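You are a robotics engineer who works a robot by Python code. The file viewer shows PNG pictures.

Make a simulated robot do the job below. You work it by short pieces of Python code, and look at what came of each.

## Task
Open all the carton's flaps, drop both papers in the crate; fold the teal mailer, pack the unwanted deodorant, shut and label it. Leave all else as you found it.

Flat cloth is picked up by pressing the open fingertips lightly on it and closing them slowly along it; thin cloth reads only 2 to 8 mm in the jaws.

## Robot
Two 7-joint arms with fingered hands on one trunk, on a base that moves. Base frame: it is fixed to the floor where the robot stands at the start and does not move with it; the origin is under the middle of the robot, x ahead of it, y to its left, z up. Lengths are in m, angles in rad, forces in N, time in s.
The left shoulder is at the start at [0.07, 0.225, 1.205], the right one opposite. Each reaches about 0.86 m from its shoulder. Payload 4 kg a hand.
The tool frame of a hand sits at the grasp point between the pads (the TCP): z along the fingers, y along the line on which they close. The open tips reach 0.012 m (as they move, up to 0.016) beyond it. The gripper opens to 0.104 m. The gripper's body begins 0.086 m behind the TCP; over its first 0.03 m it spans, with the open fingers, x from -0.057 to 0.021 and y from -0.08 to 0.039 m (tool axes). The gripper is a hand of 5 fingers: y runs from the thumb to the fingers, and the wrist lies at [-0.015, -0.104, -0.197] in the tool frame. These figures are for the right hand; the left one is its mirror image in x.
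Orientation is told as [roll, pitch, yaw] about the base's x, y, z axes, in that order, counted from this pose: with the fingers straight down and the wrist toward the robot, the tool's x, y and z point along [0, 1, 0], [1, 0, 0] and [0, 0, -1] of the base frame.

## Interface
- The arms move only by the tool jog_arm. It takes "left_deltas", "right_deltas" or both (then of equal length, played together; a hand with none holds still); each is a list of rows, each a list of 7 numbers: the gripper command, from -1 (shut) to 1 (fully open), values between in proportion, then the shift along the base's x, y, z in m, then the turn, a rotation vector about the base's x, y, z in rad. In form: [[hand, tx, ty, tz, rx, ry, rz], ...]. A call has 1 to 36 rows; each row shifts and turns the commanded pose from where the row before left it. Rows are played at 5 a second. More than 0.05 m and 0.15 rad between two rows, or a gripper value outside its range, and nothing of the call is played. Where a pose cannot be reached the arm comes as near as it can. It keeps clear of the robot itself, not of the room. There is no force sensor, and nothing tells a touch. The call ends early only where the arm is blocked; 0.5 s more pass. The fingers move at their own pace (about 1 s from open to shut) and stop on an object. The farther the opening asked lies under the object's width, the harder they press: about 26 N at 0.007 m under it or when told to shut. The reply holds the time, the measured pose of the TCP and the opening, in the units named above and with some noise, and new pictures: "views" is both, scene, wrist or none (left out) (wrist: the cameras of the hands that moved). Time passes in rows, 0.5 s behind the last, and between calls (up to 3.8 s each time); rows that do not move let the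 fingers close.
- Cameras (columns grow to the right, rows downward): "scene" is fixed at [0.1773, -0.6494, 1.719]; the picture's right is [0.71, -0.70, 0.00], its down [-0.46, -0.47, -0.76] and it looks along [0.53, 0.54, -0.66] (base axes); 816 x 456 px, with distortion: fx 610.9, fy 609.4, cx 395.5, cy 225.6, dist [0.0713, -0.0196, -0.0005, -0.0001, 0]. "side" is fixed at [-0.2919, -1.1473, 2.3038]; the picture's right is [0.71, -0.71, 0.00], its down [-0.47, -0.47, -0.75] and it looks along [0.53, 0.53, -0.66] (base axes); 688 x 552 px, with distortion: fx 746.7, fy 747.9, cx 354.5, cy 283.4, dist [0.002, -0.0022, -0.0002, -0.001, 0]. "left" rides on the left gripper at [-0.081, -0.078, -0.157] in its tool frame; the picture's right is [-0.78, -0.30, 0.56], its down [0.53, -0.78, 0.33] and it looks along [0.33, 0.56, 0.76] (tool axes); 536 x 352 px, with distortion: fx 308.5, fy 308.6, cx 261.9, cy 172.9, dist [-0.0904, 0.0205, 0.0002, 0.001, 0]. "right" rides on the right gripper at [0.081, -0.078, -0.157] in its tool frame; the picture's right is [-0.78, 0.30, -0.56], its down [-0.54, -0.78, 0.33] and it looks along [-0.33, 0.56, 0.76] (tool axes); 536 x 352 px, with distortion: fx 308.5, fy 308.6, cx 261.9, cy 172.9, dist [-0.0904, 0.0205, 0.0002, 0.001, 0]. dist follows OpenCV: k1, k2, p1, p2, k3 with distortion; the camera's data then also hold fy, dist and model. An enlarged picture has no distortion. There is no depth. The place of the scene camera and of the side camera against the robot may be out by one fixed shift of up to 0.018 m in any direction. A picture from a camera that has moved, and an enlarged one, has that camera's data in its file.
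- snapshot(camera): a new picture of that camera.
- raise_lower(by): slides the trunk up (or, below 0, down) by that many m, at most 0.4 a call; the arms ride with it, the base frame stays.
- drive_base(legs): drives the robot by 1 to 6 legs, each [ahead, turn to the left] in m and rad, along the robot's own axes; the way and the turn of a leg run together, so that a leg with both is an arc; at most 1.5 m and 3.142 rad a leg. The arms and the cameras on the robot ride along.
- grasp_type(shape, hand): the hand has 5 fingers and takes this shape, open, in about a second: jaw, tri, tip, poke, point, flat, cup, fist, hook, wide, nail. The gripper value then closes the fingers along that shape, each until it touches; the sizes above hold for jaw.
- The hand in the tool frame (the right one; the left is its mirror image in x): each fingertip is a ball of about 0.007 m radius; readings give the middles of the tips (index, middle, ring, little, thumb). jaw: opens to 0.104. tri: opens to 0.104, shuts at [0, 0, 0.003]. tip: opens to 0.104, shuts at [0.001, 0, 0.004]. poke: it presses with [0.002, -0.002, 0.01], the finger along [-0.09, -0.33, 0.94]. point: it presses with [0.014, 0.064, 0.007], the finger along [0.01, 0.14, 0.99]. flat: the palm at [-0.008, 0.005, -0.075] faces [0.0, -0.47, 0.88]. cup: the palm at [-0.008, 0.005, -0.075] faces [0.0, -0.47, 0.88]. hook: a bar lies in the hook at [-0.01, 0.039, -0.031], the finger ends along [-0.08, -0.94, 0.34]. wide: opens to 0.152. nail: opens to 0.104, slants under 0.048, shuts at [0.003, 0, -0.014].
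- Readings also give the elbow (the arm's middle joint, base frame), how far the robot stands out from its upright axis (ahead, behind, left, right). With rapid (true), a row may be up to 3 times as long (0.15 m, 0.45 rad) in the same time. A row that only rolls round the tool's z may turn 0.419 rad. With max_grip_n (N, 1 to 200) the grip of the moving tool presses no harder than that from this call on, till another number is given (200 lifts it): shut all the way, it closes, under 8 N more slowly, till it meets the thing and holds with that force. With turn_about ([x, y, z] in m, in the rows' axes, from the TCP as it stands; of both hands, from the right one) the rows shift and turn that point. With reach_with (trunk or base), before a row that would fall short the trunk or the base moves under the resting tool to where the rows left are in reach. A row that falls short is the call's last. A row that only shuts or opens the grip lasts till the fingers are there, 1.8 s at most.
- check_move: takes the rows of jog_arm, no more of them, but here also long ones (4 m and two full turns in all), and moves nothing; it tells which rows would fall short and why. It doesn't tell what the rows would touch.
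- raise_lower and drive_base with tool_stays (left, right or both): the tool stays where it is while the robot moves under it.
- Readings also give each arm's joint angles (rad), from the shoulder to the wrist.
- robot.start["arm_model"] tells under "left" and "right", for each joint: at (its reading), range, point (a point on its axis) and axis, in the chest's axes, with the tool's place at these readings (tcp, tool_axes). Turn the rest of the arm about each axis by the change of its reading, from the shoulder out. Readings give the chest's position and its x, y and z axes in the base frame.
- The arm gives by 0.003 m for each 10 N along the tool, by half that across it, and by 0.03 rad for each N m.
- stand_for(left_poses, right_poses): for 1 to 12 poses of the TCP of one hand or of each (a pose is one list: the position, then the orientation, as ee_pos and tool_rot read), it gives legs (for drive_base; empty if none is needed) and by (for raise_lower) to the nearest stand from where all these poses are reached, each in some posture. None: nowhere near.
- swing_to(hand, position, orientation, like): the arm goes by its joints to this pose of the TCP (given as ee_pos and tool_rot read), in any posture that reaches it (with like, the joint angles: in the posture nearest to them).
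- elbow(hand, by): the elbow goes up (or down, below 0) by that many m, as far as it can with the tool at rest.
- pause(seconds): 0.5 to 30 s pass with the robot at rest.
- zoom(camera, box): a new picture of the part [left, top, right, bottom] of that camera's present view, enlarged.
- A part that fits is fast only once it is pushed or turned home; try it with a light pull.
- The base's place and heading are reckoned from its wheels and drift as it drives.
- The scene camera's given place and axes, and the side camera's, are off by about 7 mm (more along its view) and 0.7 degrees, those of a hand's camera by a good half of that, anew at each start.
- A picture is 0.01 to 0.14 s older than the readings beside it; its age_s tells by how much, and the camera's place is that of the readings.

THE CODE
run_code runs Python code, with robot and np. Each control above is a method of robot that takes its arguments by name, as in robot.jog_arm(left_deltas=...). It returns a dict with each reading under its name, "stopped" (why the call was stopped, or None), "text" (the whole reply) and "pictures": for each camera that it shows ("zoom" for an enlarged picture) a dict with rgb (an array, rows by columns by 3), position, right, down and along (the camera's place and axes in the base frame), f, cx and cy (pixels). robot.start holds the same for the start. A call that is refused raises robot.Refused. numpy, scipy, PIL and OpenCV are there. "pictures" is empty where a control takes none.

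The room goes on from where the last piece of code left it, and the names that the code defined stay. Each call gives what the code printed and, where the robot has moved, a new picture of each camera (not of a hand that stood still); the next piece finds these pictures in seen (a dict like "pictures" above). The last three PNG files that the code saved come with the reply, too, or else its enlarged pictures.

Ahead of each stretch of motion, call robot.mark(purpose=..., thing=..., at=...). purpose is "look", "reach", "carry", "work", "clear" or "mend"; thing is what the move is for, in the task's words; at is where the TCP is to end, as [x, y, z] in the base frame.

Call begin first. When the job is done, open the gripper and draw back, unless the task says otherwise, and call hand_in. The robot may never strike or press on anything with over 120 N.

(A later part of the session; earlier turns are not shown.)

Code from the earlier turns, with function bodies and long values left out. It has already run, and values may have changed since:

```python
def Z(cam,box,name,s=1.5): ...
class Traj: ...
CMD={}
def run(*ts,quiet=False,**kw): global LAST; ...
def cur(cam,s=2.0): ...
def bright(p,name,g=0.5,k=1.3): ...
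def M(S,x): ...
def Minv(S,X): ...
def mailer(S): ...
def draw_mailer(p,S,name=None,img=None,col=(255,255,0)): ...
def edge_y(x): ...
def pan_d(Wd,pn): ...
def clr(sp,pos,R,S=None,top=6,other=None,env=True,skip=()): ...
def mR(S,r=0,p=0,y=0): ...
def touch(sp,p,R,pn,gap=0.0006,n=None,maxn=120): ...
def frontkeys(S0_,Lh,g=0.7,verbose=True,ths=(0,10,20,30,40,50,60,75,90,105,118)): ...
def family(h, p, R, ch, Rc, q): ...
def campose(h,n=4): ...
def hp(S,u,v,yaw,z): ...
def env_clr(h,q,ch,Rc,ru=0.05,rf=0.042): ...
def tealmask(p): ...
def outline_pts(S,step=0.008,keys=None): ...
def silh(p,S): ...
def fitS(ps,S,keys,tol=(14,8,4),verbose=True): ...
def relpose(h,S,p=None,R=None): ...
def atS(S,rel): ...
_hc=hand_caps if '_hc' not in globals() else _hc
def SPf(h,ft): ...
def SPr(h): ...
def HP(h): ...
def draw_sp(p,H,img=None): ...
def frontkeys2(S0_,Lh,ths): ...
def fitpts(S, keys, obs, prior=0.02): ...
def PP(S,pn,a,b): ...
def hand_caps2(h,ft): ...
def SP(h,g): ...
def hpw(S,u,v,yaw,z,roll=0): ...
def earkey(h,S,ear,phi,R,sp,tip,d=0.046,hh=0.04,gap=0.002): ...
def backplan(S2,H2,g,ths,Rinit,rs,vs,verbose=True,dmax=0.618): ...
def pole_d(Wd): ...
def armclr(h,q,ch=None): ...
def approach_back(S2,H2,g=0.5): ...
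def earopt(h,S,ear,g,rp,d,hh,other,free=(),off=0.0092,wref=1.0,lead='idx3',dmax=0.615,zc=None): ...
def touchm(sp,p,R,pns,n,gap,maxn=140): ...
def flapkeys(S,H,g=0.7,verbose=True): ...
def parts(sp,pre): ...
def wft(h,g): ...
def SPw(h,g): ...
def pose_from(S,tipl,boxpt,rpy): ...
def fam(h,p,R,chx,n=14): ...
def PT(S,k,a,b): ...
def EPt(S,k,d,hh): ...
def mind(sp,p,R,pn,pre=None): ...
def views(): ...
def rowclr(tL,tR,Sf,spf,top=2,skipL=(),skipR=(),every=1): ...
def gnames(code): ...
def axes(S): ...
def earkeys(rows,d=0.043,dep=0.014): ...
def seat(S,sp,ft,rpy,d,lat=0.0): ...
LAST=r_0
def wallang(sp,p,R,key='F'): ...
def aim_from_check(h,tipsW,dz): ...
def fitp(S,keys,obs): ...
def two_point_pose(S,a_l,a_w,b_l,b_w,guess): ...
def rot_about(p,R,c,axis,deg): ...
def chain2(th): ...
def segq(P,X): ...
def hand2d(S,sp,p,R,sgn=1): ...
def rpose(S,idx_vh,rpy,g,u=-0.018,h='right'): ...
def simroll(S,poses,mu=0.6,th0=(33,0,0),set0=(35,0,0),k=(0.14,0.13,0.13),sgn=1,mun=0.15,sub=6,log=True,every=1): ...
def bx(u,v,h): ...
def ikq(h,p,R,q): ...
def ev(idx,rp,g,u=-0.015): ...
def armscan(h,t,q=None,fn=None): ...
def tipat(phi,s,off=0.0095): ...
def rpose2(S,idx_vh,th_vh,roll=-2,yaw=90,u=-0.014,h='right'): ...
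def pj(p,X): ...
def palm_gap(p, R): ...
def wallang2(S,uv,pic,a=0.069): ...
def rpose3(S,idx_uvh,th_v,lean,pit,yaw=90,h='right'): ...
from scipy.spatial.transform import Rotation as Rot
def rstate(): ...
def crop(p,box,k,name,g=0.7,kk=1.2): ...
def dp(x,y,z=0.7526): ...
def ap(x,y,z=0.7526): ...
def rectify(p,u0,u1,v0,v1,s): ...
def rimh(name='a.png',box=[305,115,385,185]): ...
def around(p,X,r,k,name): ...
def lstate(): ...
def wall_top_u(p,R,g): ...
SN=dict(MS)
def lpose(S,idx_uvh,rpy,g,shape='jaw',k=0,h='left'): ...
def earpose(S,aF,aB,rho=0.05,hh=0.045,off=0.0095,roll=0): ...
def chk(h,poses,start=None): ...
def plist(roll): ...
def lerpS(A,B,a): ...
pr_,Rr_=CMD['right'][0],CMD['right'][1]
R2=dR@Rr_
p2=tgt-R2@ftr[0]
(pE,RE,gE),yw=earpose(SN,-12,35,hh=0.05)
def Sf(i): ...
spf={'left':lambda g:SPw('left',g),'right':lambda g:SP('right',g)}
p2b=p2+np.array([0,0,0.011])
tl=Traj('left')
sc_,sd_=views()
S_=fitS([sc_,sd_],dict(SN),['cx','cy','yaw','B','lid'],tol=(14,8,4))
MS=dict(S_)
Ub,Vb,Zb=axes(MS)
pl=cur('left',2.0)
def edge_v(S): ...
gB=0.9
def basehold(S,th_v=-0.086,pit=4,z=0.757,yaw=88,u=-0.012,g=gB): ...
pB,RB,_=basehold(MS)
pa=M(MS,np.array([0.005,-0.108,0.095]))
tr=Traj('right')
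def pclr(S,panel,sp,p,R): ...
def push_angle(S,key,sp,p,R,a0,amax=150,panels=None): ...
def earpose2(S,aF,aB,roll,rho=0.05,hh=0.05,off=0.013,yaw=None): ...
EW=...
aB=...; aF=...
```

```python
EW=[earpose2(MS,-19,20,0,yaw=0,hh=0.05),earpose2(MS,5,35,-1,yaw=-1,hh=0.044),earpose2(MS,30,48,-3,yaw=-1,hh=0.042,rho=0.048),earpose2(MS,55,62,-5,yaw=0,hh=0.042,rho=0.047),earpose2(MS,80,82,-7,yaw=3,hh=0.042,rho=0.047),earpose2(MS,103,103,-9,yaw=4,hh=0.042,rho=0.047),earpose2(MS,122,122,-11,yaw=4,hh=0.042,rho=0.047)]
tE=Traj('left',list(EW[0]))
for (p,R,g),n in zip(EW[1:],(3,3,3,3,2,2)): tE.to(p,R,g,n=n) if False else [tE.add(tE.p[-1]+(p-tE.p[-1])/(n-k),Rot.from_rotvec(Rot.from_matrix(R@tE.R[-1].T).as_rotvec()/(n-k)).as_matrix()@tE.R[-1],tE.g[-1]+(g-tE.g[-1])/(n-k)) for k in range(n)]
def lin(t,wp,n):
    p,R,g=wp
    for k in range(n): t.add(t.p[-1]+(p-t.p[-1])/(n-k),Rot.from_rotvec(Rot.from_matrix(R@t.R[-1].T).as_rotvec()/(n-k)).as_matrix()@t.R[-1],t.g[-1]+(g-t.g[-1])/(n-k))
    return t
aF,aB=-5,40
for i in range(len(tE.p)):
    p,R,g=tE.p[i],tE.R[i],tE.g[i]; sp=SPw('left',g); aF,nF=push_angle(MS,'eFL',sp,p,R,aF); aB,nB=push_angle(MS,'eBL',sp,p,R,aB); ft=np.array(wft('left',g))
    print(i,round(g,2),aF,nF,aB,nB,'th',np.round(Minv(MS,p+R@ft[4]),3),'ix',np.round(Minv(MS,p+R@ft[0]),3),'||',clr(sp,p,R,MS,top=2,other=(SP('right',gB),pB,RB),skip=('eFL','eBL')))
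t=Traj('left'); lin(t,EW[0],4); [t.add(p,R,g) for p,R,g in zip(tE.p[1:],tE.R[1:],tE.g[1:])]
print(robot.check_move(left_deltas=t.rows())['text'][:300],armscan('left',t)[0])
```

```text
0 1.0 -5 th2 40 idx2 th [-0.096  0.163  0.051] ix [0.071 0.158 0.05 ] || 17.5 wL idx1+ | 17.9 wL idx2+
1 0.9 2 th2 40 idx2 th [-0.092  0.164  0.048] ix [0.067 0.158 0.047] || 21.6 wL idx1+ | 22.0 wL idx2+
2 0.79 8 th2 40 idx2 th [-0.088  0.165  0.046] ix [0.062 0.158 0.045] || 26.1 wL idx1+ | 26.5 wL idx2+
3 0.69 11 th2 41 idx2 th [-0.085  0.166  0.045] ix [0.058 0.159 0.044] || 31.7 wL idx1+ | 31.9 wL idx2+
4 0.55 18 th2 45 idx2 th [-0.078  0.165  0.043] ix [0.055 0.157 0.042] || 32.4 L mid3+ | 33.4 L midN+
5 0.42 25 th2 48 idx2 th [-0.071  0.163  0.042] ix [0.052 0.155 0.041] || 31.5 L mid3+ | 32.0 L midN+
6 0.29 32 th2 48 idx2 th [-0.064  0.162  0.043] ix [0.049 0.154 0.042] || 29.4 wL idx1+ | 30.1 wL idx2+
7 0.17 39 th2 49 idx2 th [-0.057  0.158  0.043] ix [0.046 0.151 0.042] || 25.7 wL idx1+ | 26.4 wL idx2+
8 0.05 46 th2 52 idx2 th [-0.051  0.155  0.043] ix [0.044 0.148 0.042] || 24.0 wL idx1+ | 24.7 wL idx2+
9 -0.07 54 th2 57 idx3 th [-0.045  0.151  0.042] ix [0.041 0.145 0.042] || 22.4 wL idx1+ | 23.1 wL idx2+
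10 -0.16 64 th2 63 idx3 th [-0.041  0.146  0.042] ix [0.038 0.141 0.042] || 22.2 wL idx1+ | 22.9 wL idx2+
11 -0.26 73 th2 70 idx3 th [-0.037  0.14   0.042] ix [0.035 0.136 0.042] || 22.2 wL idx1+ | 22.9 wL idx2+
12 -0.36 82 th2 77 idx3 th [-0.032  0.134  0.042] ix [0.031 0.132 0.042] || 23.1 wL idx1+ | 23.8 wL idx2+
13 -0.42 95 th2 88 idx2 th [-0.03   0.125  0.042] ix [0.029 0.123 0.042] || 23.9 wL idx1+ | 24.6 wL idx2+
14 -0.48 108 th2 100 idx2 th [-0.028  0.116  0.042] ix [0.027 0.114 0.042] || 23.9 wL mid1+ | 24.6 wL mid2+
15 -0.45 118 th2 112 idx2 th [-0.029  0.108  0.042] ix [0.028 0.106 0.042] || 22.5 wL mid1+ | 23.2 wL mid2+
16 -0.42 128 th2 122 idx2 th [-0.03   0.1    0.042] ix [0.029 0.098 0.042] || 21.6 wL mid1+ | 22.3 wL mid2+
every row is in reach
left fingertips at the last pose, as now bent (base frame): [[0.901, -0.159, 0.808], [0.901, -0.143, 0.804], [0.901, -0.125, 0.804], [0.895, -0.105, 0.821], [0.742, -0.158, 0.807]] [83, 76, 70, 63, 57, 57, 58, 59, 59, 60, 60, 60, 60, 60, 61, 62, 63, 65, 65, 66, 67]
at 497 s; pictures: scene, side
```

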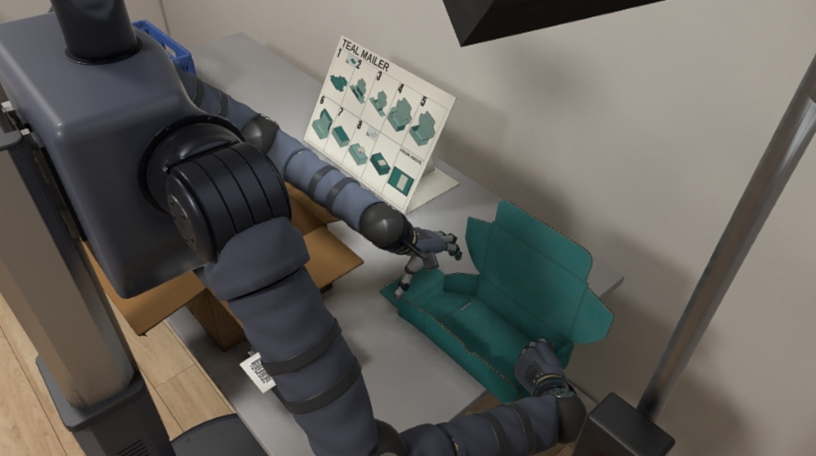

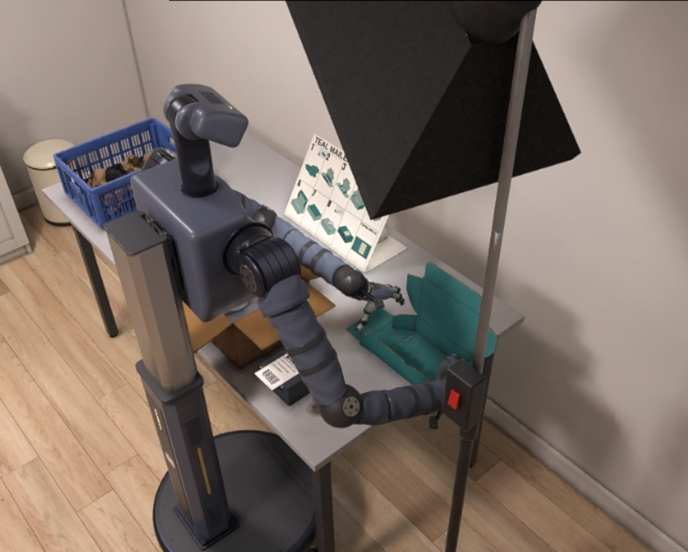

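```python
EW=[earpose2(MS,-19,20,0,yaw=0,hh=0.051),earpose2(MS,5,35,-1,yaw=-1,hh=0.050),earpose2(MS,30,48,-3,yaw=-1,hh=0.048,rho=0.047),earpose2(MS,55,62,-5,yaw=0,hh=0.046,rho=0.046),earpose2(MS,80,82,-7,yaw=3,hh=0.046,rho=0.046),earpose2(MS,103,104,-9,yaw=4,hh=0.046,rho=0.046),earpose2(MS,122,124,-11,yaw=4,hh=0.046,rho=0.046)]
EW[0]=(EW[0][0]-0.004*Ub,EW[0][1],1.0)
tl=Traj('left'); tl.hold(8); tl.via([(EW[0][0]+[0,0,0.035]-0.002*Ub,EW[0][1],1.0),EW[0]],n=6,v=0.02,smooth=0.008)
robot.mark(purpose='reach',thing='teal mailer: floor held, left ears',at=[float(x) for x in pB])
r=run(tl,tr,quiet=True,max_grip_n=20)
rstate(); print(np.degrees(LAST['right_tool_rot']).round(1)); lstate()
robot.mark(purpose='work',thing='teal mailer: left ears folded in',at=[float(x) for x in EW[-1][0]])
tl=Traj('left'); lin(tl,EW[1],3); lin(tl,EW[2],3); lin(tl,EW[3],3)
r=run(tl,quiet=True); lstate()
S2=dict(MS,eFL=54,eBL=57); sc_,sd_=views(); draw_mailer(sc_,S2,'a.png'); pl=cur('left',2.0); draw_mailer(pl,S2,'b.png')
```

```text
TEXT: ["left joints allow a turn about the tool's z of: [1.222, -0.349]", "right joints allow a turn about the tool's z of: [2.793, -1.745]"]
tcp [-0.0132 -0.0262  0.0141] defl [-1.1  2.5  8.4] gap 0.0938
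[[-0.0178, 0.0302, 0.008], [-0.0016, 0.0291, 0.0088], [0.0166, 0.0297, 0.0104], [0.0314, 0.0295, 0.0298], [-0.015, -0.0832, 0.0154]]
[-0.2  2.7 85.8]
L tcp [-0.0159  0.164   0.0389] defl [-0.7  0.1  2.5] gap 0.1518
[[0.0675, 0.1573, 0.0544], [0.0676, 0.1744, 0.0524], [0.0669, 0.1924, 0.0557], [0.0629, 0.2094, 0.077], [-0.0996, 0.1648, 0.0538]]
TEXT: ["left joints allow a turn about the tool's z of: [1.222, -0.349]"]
L tcp [-0.0042  0.1523  0.0509] defl [-2.4  1.3  2.1] gap 0.1435
[[0.0705, 0.1468, 0.0618], [0.0722, 0.1638, 0.0596], [0.0696, 0.1793, 0.0568], [0.066, 0.1987, 0.0762], [-0.0804, 0.1557, 0.0585]]
at 504 s; pictures: scene, right, left, side, a.png, b.png
```

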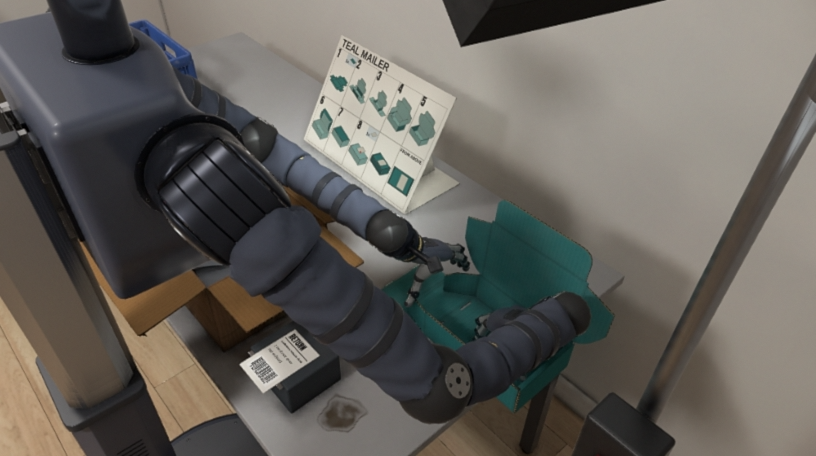

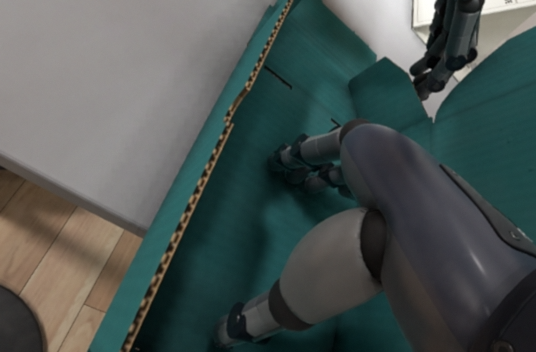

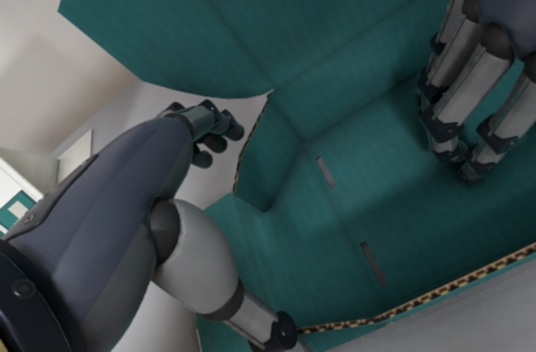

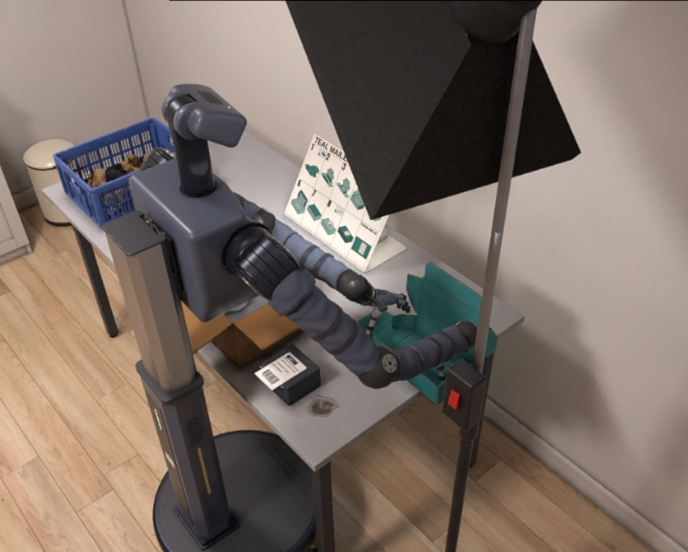

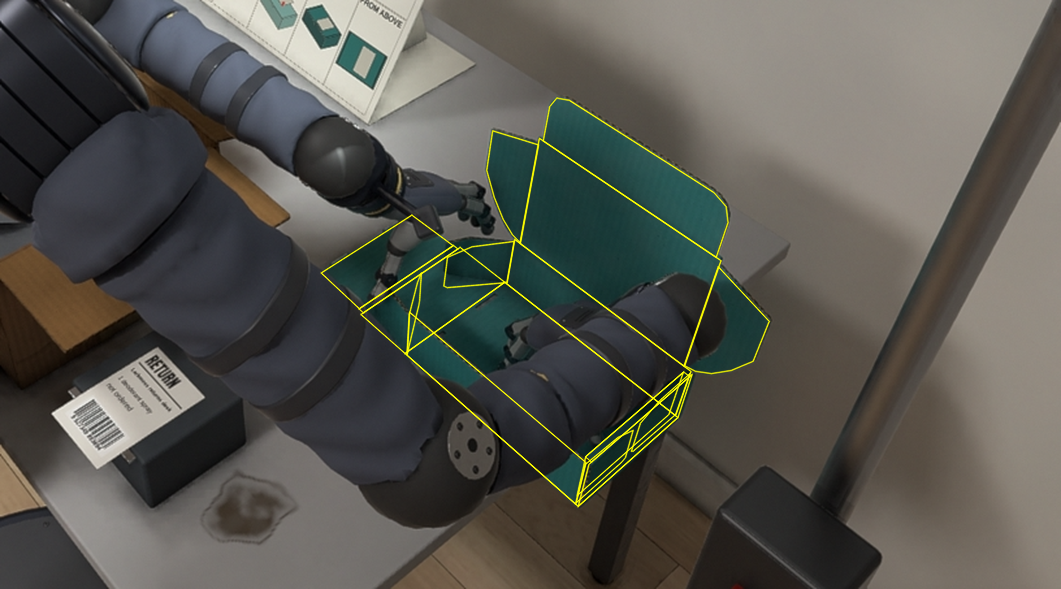

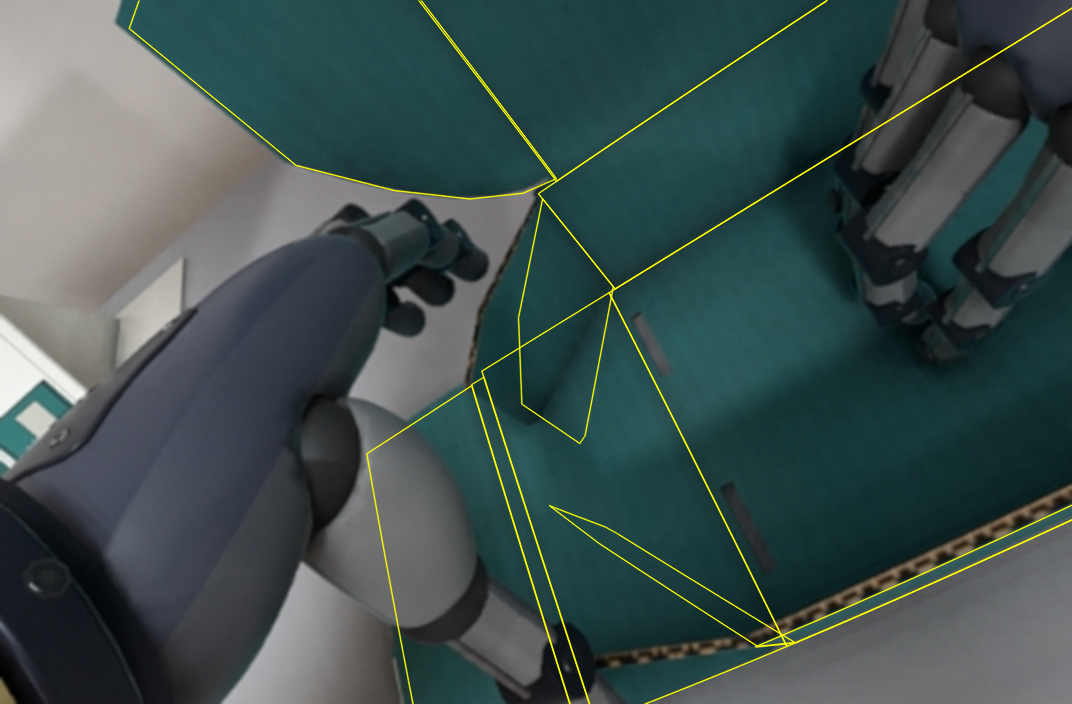

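```python
r=robot.snapshot(camera='left'); print({k:r[k] for k in r if k.startswith('left_') or k=='time_s'}); print(LAST['left_fingertips'],LAST['time_s'])
z1=Z('left',[230,270,400,352],None,1.8); bright(z1,'a.png',0.7,1.4)
z2=Z('side',[345,295,415,360],None,1.2); bright(z2,'b.png',0.7,1.4)
z3=Z('scene',[380,250,480,330],None,1.4); bright(z3,'c.png',0.7,1.4)
```

```text
{}
[[-0.006, 0.0748, -0.0098], [0.0111, 0.0764, -0.0091], [0.0268, 0.0737, -0.0076], [0.0444, 0.0701, -0.0286], [0.0023, -0.0762, -0.0084]] 502.3
at 508 s; pictures: a.png, b.png, c.png
```

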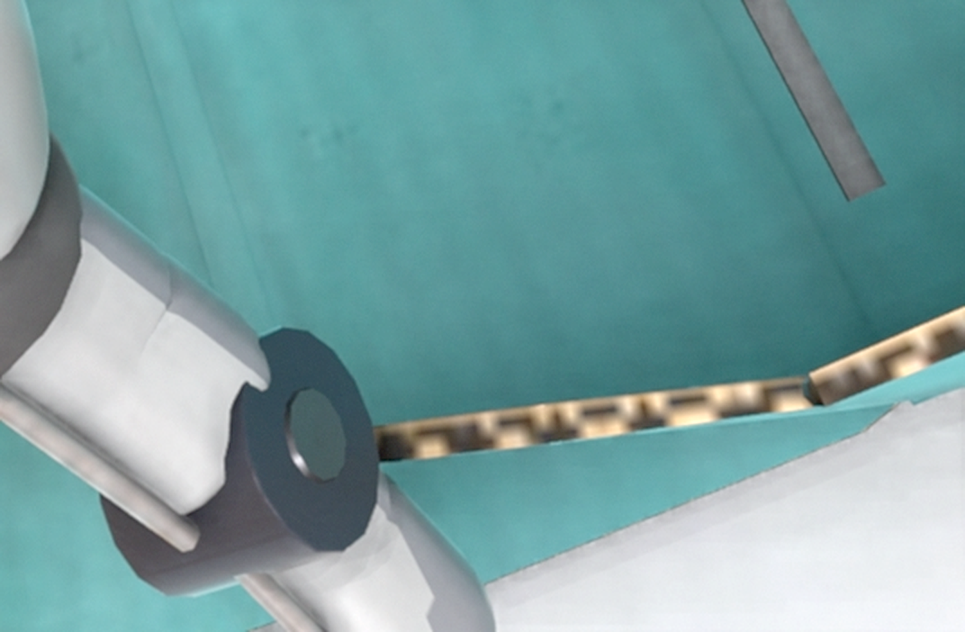

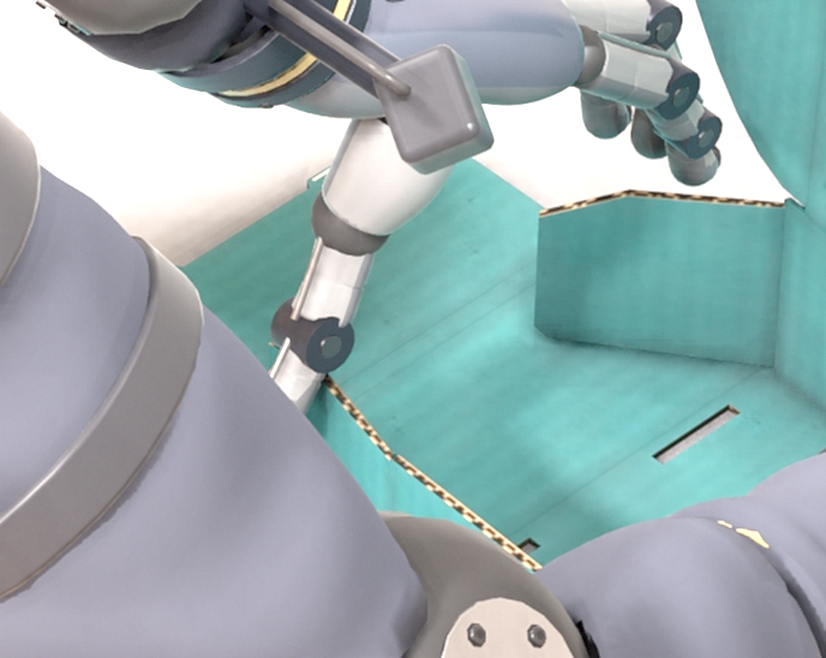

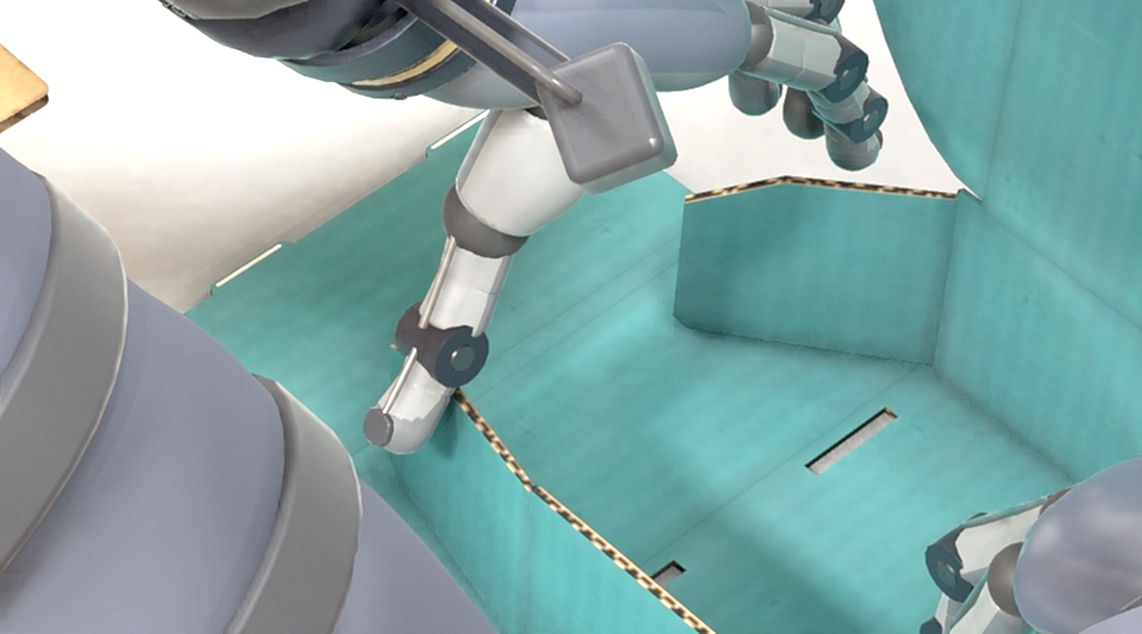

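```python
for g in (1,0.87,0.6,0.3,0,-0.3):
    caps={n:(a,b,r) for n,a,b,r in _hc('left',wft('left',g))}
    s=''
    for n in ('th2','th3','idx3'):
        a,b,r=caps[n]; d=b-a; s+=' %s %.0f (L %.3f r %.4f)'%(n,np.degrees(np.arctan2(d[1],d[2])),np.linalg.norm(d),r)
    print(g,s,np.round(np.array(wft('left',g))[[0,4]][:,1:].ravel(),4))
def thpose(S,th,rpy,g): return lpose(S,th,rpy,g,'wide',k=4)
W2=[thpose(MS,(-0.0795,0.158,0.054),(-4,-17,0),0.80),thpose(MS,(-0.069,0.158,0.049),(-4,-15,0),0.5),thpose(MS,(-0.056,0.155,0.047),(-5,-8,0),0.2),earpose2(MS,58,63,-5,yaw=0,hh=0.046,rho=0.046)]
tl=Traj('left'); tl.g[0]=0.87
for w,n in zip(W2,(3,2,2,3)): lin(tl,w,n)
def earsim(tl,aF,aB):
    for i in range(len(tl.p)):
        p,R,g=tl.p[i],tl.R[i],tl.g[i]; sp=SPw('left',g); aF,nF=push_angle(MS,'eFL',sp,p,R,aF); aB,nB=push_angle(MS,'eBL',sp,p,R,aB); ft=np.array(wft('left',g))
        print(i,round(g,2),aF,nF,aB,nB,'th',np.round(Minv(MS,p+R@ft[4]),3),'ix',np.round(Minv(MS,p+R@ft[0]),3),'||',clr(sp,p,R,MS,top=2,other=(SP('right',gB),pB,RB),skip=('eFL','eBL')))
earsim(tl,12,40); print(armscan('left',tl)[0]); print(robot.check_move(left_deltas=tl.rows())['text'][:200])
```

```text
1  th2 -35 (L 0.035 r 0.0100) th3 -24 (L 0.021 r 0.0075) idx3 14 (L 0.016 r 0.0070) [ 0.0825 -0.0146 -0.0843 -0.0152]
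0.87  th2 -32 (L 0.035 r 0.0100) th3 -29 (L 0.021 r 0.0075) idx3 15 (L 0.016 r 0.0070) [ 0.0777 -0.009  -0.0793 -0.0097]
0.6  th2 -25 (L 0.036 r 0.0100) th3 -25 (L 0.021 r 0.0075) idx3 26 (L 0.016 r 0.0070) [ 0.0676 -0.0007 -0.0689 -0.0015]
0.3  th2 -18 (L 0.035 r 0.0100) th3 -18 (L 0.021 r 0.0075) idx3 8 (L 0.016 r 0.0070) [ 0.0564  0.003  -0.0574  0.002 ]
0  th2 -10 (L 0.035 r 0.0100) th3 0 (L 0.021 r 0.0075) idx3 -15 (L 0.016 r 0.0070) [ 0.045   0.0033 -0.046   0.0023]
-0.3  th2 -2 (L 0.035 r 0.0100) th3 12 (L 0.021 r 0.0075) idx3 -27 (L 0.016 r 0.0070) [ 0.0336  0.0035 -0.0346  0.0025]
0 0.87 12 th3 40 idx2 th [-0.081  0.151  0.059] ix [0.076 0.146 0.058] || 5.6 wL idx2+ | 7.7 wL idx1+
1 0.85 12 th3 40 idx3 th [-0.081  0.153  0.057] ix [0.073 0.148 0.072] || 5.3 wL idx2+ | 7.1 wL idx3+
2 0.82 12 th3 40 idx3 th [-0.081  0.156  0.055] ix [0.07  0.151 0.085] || 6.6 wL idx2+ | 6.9 wL idx3+
3 0.8 12 th3 40 idx3 th [-0.08   0.158  0.054] ix [0.066 0.153 0.098] || 3.8 wL idxN+ | 6.1 wL idx3+
4 0.65 15 th3 40 idx3 th [-0.074  0.158  0.051] ix [0.061 0.153 0.089] || 9.9 wL idxN+ | 12.7 wL idx3+
5 0.5 20 th2 40 idx3 th [-0.069  0.158  0.049] ix [0.056 0.152 0.082] || 16.8 wL idxN+ | 19.4 wL idx3+
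6 0.35 30 th2 40 idx3 th [-0.062  0.157  0.048] ix [0.053 0.151 0.071] || 23.4 wL idxN+ | 25.0 wL idx3+
7 0.2 38 th2 47 idx3 th [-0.056  0.155  0.047] ix [0.049 0.149 0.061] || 24.2 wL idx2+ | 26.0 wL idx3+
8 0.11 43 th2 51 idx3 th [-0.052  0.153  0.047] ix [0.047 0.147 0.056] || 24.3 wL idx2+ | 24.5 wL idx1+
9 0.02 49 th2 55 idx3 th [-0.048  0.152  0.047] ix [0.044 0.145 0.051] || 22.6 wL idx1+ | 23.3 wL idx2+
10 -0.08 55 th2 58 idx3 th [-0.044  0.15   0.046] ix [0.041 0.144 0.046] || 21.0 wL idx1+ | 21.7 wL idx2+
[63, 59, 54, 49, 49, 50, 53, 55, 58, 61, 63]
every row is in reach
left fingertips at the last pose, as now bent (base frame): [[0.897, -0.119, 0.81], [0.9, -0.102, 0.807], [0.896, -0.086, 0.806], [0.894, -0.067, 0.825], [0.747, -0.105, 0.807]]
at 510 s; pictures: scene, side
```

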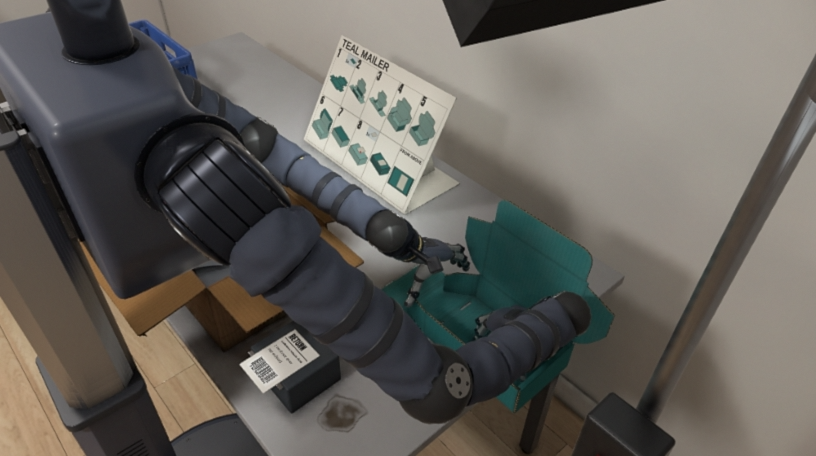

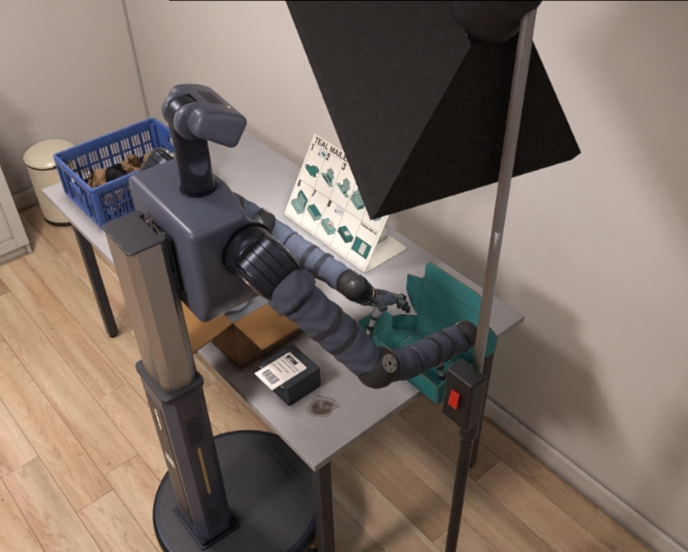

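```python
tl=Traj('left'); tl.g[0]=0.87
W2[0]=thpose(MS,(-0.082,0.159,0.053),(-4,-17,0),0.80)
for w,n in zip(W2[:2],(3,2)): lin(tl,w,n)
r=run(tl,quiet=True,max_grip_n=26); lstate()
z1=Z('left',[200,240,400,352],None,1.5); bright(z1,'a.png',0.7,1.4)
```

```text
TEXT: ["left joints allow a turn about the tool's z of: [2.793, -0.524]"]
L tcp [-0.0075  0.1592  0.0651] defl [-1.2  0.9 -1.1] gap 0.1328
[[0.0588, 0.1544, 0.0896], [0.0608, 0.1708, 0.09], [0.0586, 0.1867, 0.0878], [0.0507, 0.2035, 0.1059], [-0.0756, 0.159, 0.0512]]
at 514 s; pictures: scene, left, side, a.png
```

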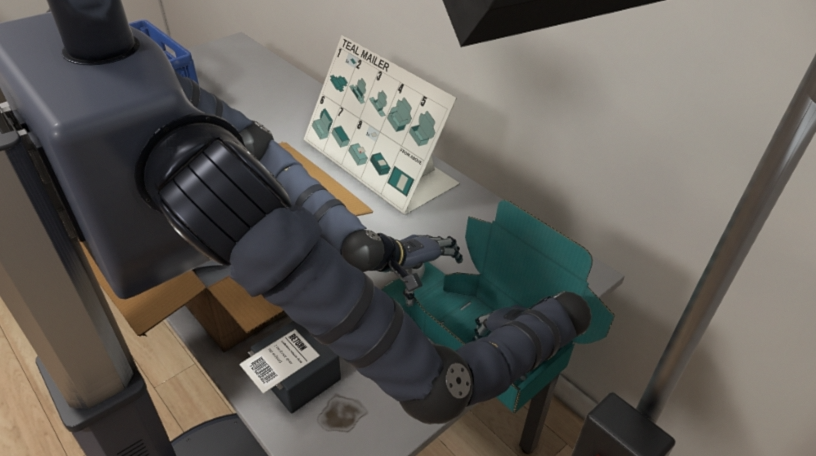

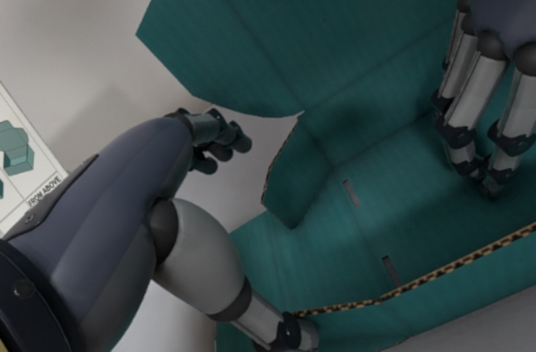

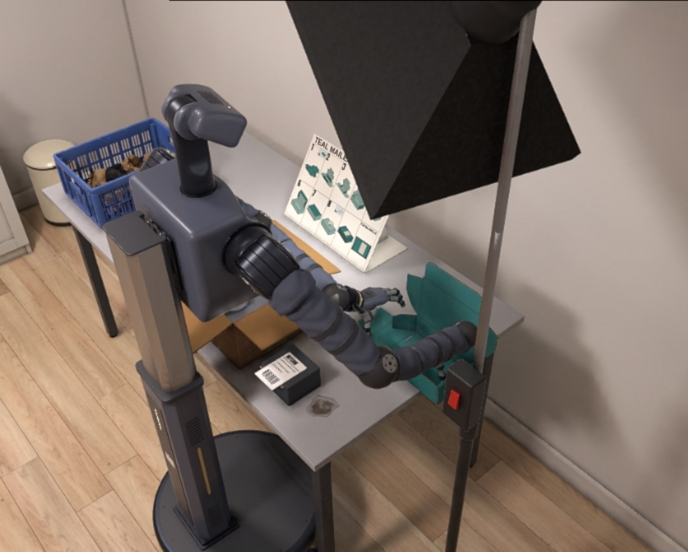

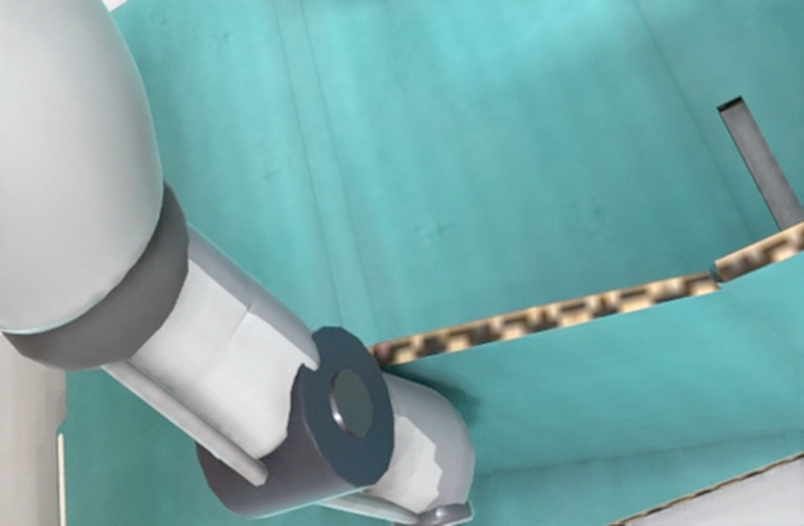

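```python
gE=-0.07
W3=[(thpose(MS,(-0.081,0.158,0.047),(-5,-18,2),gE),4),(thpose(MS,(-0.056,0.156,0.046),(-6,-22,6),gE),3),(thpose(MS,(-0.034,0.148,0.046),(-7,-22,12),gE),2),(thpose(MS,(-0.036,0.146,0.046),(-8,-2,13),gE),3),
    (thpose(MS,(-0.041,0.128,0.046),(-10,0,6),gE),3),(thpose(MS,(-0.040,0.104,0.046),(-12,0,3),-0.14),4)]
tl=Traj('left')
for w,n in W3: lin(tl,w,n)
earsim(tl,5,40); print(armscan('left',tl)[0]); print(robot.check_move(left_deltas=tl.rows())['text'][:200])
```

```text
0 0.5 20 th2 40 idx3 th [-0.069  0.158  0.049] ix [0.056 0.152 0.082] || 16.8 wL idxN+ | 19.4 wL idx3+
1 0.36 20 th2 40 idx3 th [-0.072  0.158  0.047] ix [0.042 0.153 0.079] || 22.7 flapR collar- | 28.7 wL idxN+
2 0.21 20 th2 40 idxN th [-0.075  0.158  0.047] ix [0.028 0.154 0.077] || 15.5 flapR collar- | 34.5 F th2-
3 0.07 20 th3 40 midN th [-0.078  0.158  0.047] ix [0.015 0.154 0.075] || 9.3 flapR collar- | 31.7 F th2-
4 -0.07 20 th3 40 midN th [-0.081  0.158  0.047] ix [0.001 0.155 0.073] || 4.7 flapR collar- | 24.6 flapR palm-
5 -0.07 20 th3 40 midN th [-0.073  0.157  0.047] ix [0.008 0.156 0.075] || 5.5 flapR collar- | 28.4 flapR palm-
6 -0.07 24 th3 40 midN th [-0.064  0.157  0.046] ix [0.016 0.157 0.076] || 6.9 flapR collar- | 27.8 F th2+
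7 -0.07 34 th3 40 idxN th [-0.056  0.156  0.046] ix [0.024 0.158 0.078] || 9.0 flapR collar- | 28.0 F th2+
8 -0.07 48 th2 40 idxN th [-0.045  0.152  0.046] ix [0.034 0.158 0.078] || 16.8 flapR collar- | 28.0 F th2+
9 -0.07 62 th2 40 idx3 th [-0.034  0.148  0.046] ix [0.045 0.159 0.078] || 25.4 flapR collar- | 27.0 wL idx2+
10 -0.07 63 th2 40 idx3 th [-0.035  0.147  0.046] ix [0.047 0.159 0.068] || 26.4 wL idx2+ | 27.5 wL idx1+
11 -0.07 64 th2 40 idx3 th [-0.036  0.147  0.046] ix [0.048 0.159 0.059] || 23.4 wL idx1+ | 24.1 wL idx2+
12 -0.07 64 th2 40 idx3 th [-0.036  0.146  0.046] ix [0.049 0.159 0.049] || 22.0 wL idx1+ | 22.7 wL idx2+
13 -0.07 71 th2 47 idx3 th [-0.038  0.14   0.046] ix [0.048 0.15  0.048] || 18.9 wL idx1+ | 19.6 wL idx2+
14 -0.07 78 th2 58 idx3 th [-0.039  0.134  0.046] ix [0.046 0.14  0.047] || 17.0 wL idx1+ | 17.7 wL idx2+
15 -0.07 87 th2 72 idx3 th [-0.041  0.128  0.046] ix [0.045 0.131 0.046] || 16.7 wL idx1+ | 17.4 wL idx2+
16 -0.09 97 th2 85 idx3 th [-0.041  0.122  0.046] ix [0.044 0.124 0.046] || 17.4 wL idx1+ | 17.9 wL idx2+
17 -0.11 108 th2 98 idx2 th [-0.041  0.116  0.046] ix [0.043 0.116 0.046] || 16.4 wL mid1+ | 17.1 wL mid2+
18 -0.12 118 th2 112 idx2 th [-0.04   0.11   0.046] ix [0.042 0.109 0.046] || 15.3 wL mid1+ | 16.0 wL mid2+
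19 -0.14 127 th2 124 idx2 th [-0.04   0.104  0.046] ix [0.041 0.102 0.046] || 15.6 wL mid1+ | 16.3 wL mid2+
[50, 47, 44, 41, 38, 36, 35, 34, 38, 42, 48, 54, 59, 59, 60, 61, 62, 63, 63, 64]
every row is in reach
left fingertips at the last pose, as now bent (base frame): [[0.886, -0.159, 0.801], [0.887, -0.143, 0.796], [0.887, -0.127, 0.796], [0.883, -0.107, 0.812], [0.752, -0.154, 0.803
at 515 s; pictures: scene, left, side
```

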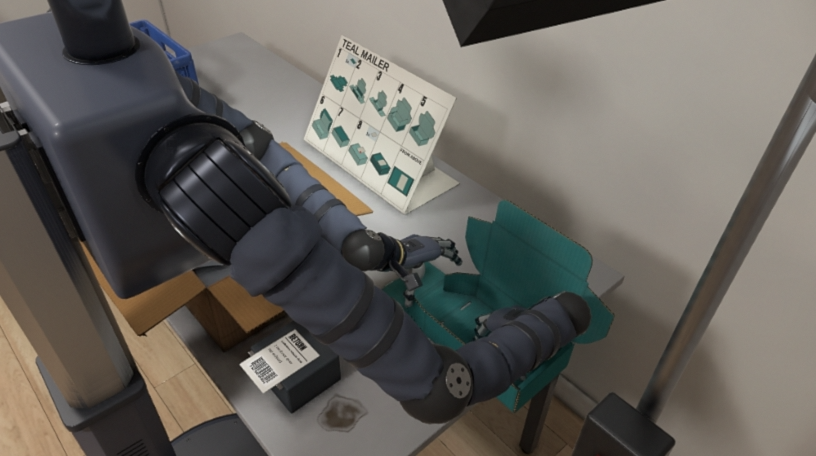

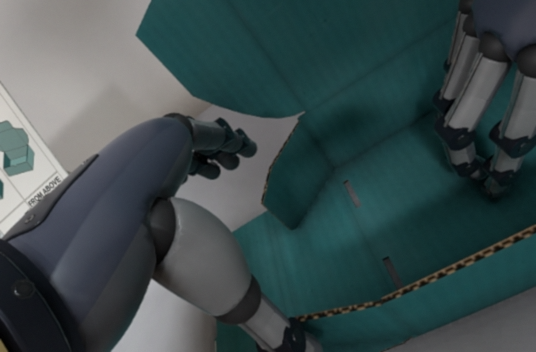

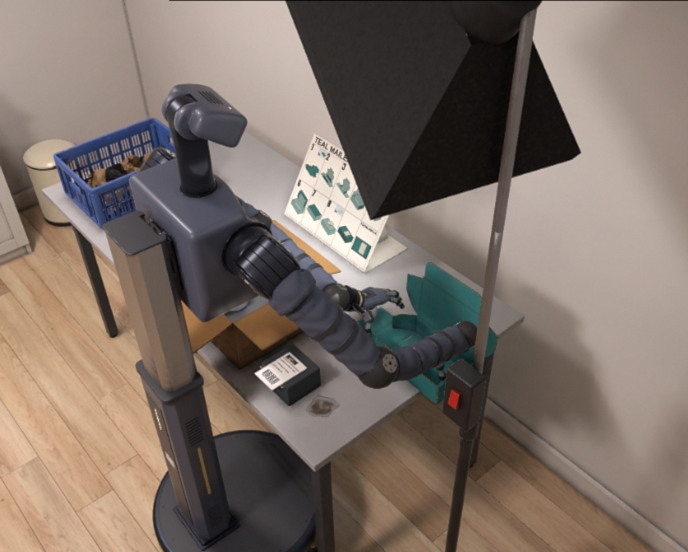

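```python
W3=[(thpose(MS,(-0.081,0.160,0.047),(-8,-12,14),gE),4),(thpose(MS,(-0.056,0.158,0.046),(-8,-14,14),gE),3),(thpose(MS,(-0.035,0.148,0.046),(-8,-14,14),gE),2),(thpose(MS,(-0.036,0.145,0.046),(-9,-2,13),gE),2),
    (thpose(MS,(-0.041,0.128,0.046),(-10,0,6),gE),3),(thpose(MS,(-0.040,0.104,0.046),(-12,0,3),-0.14),4)]
tl=Traj('left')
for w,n in W3: lin(tl,w,n)
for i in range(len(tl.p)):
    sp=SPw('left',tl.g[i]); print(i,np.round(pclr(MS,'eBL',sp,tl.p[i],tl.R[i])[0]*1000,1),clr(sp,tl.p[i],tl.R[i],MS,top=2,other=(SP('right',gB),pB,RB),skip=('eFL','eBL')))
print(armscan('left',tl)[0]); print(robot.check_move(left_deltas=tl.rows())['text'][:200])
```

```text
0 13.3 16.8 wL idxN+ | 19.4 wL idx3+
1 9.7 24.3 flapR collar- | 32.2 wL idxN+
2 11.4 18.3 flapR collar- | 35.0 F th2+
3 12.8 13.1 flapR collar- | 32.4 F th2-
4 21.7 8.8 flapR collar- | 25.4 flapR palm-
5 14.9 11.5 flapR collar- | 30.9 F th2-
6 9.9 14.9 flapR collar- | 30.4 F th2+
7 9.0 19.0 flapR collar- | 31.4 F th2+
8 6.1 27.4 flapR collar- | 31.4 F th2+
9 5.0 27.4 wL idx1+ | 27.4 wL idx2+
10 1.5 23.9 wL idx1+ | 24.6 wL idx2+
11 0.9 21.9 wL idx1+ | 22.6 wL idx2+
12 -5.9 18.9 wL idx1+ | 19.6 wL idx2+
13 -9.6 17.0 wL idx1+ | 17.7 wL idx2+
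14 -7.4 16.7 wL idx1+ | 17.4 wL idx2+
15 -9.7 17.4 wL idx1+ | 17.9 wL idx2+
16 -7.7 16.4 wL mid1+ | 17.1 wL mid2+
17 -9.7 15.3 wL mid1+ | 16.0 wL mid2+
18 -6.1 15.6 wL mid1+ | 16.3 wL mid2+
[50, 48, 45, 43, 41, 42, 42, 43, 46, 49, 54, 58, 59, 60, 61, 62, 64, 64, 65]
every row is in reach
left fingertips at the last pose, as now bent (base frame): [[0.886, -0.159, 0.801], [0.887, -0.143, 0.796], [0.887, -0.126, 0.796], [0.883, -0.107, 0.812], [0.752, -0.154, 0.803
at 515 s; pictures: scene, side
```

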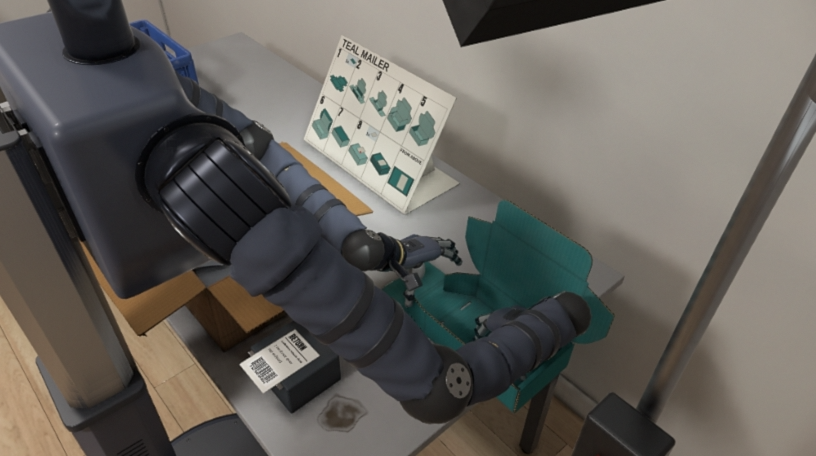

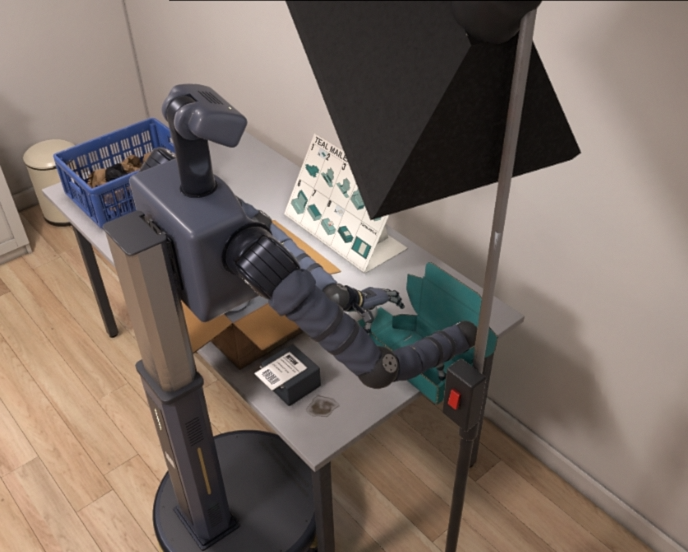

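```python
W3[0]=(thpose(MS,(-0.081,0.160,0.047),(-8,-7,14),gE),4)
W3[2]=(thpose(MS,(-0.035,0.151,0.046),(-8,-14,14),gE),2)
tl=Traj('left')
for w,n in W3[:3]: lin(tl,w,n)
tl.g[1]=0.25; tl.g[2]=0.05; tl.g[3]=gE
r=run(tl,quiet=True); lstate()
S2=dict(MS,eFL=60); pl=cur('left',2.0); draw_mailer(pl,S2,'b.png'); z3=Z('scene',[380,240,500,330],None,1.4); draw_mailer(z3,S2,'c.png')
```

```text
TEXT: ["left joints allow a turn about the tool's z of: [2.967, -0.175]"]
L tcp [0.0061 0.1608 0.0578] defl [ 0.9 -0.6 -0.9] gap 0.0686
[[0.047, 0.1643, 0.0656], [0.0455, 0.1817, 0.0632], [0.0409, 0.1968, 0.0645], [0.0346, 0.2121, 0.0759], [-0.0328, 0.1507, 0.0434]]
at 518 s; pictures: scene, left, side, b.png, c.png
```

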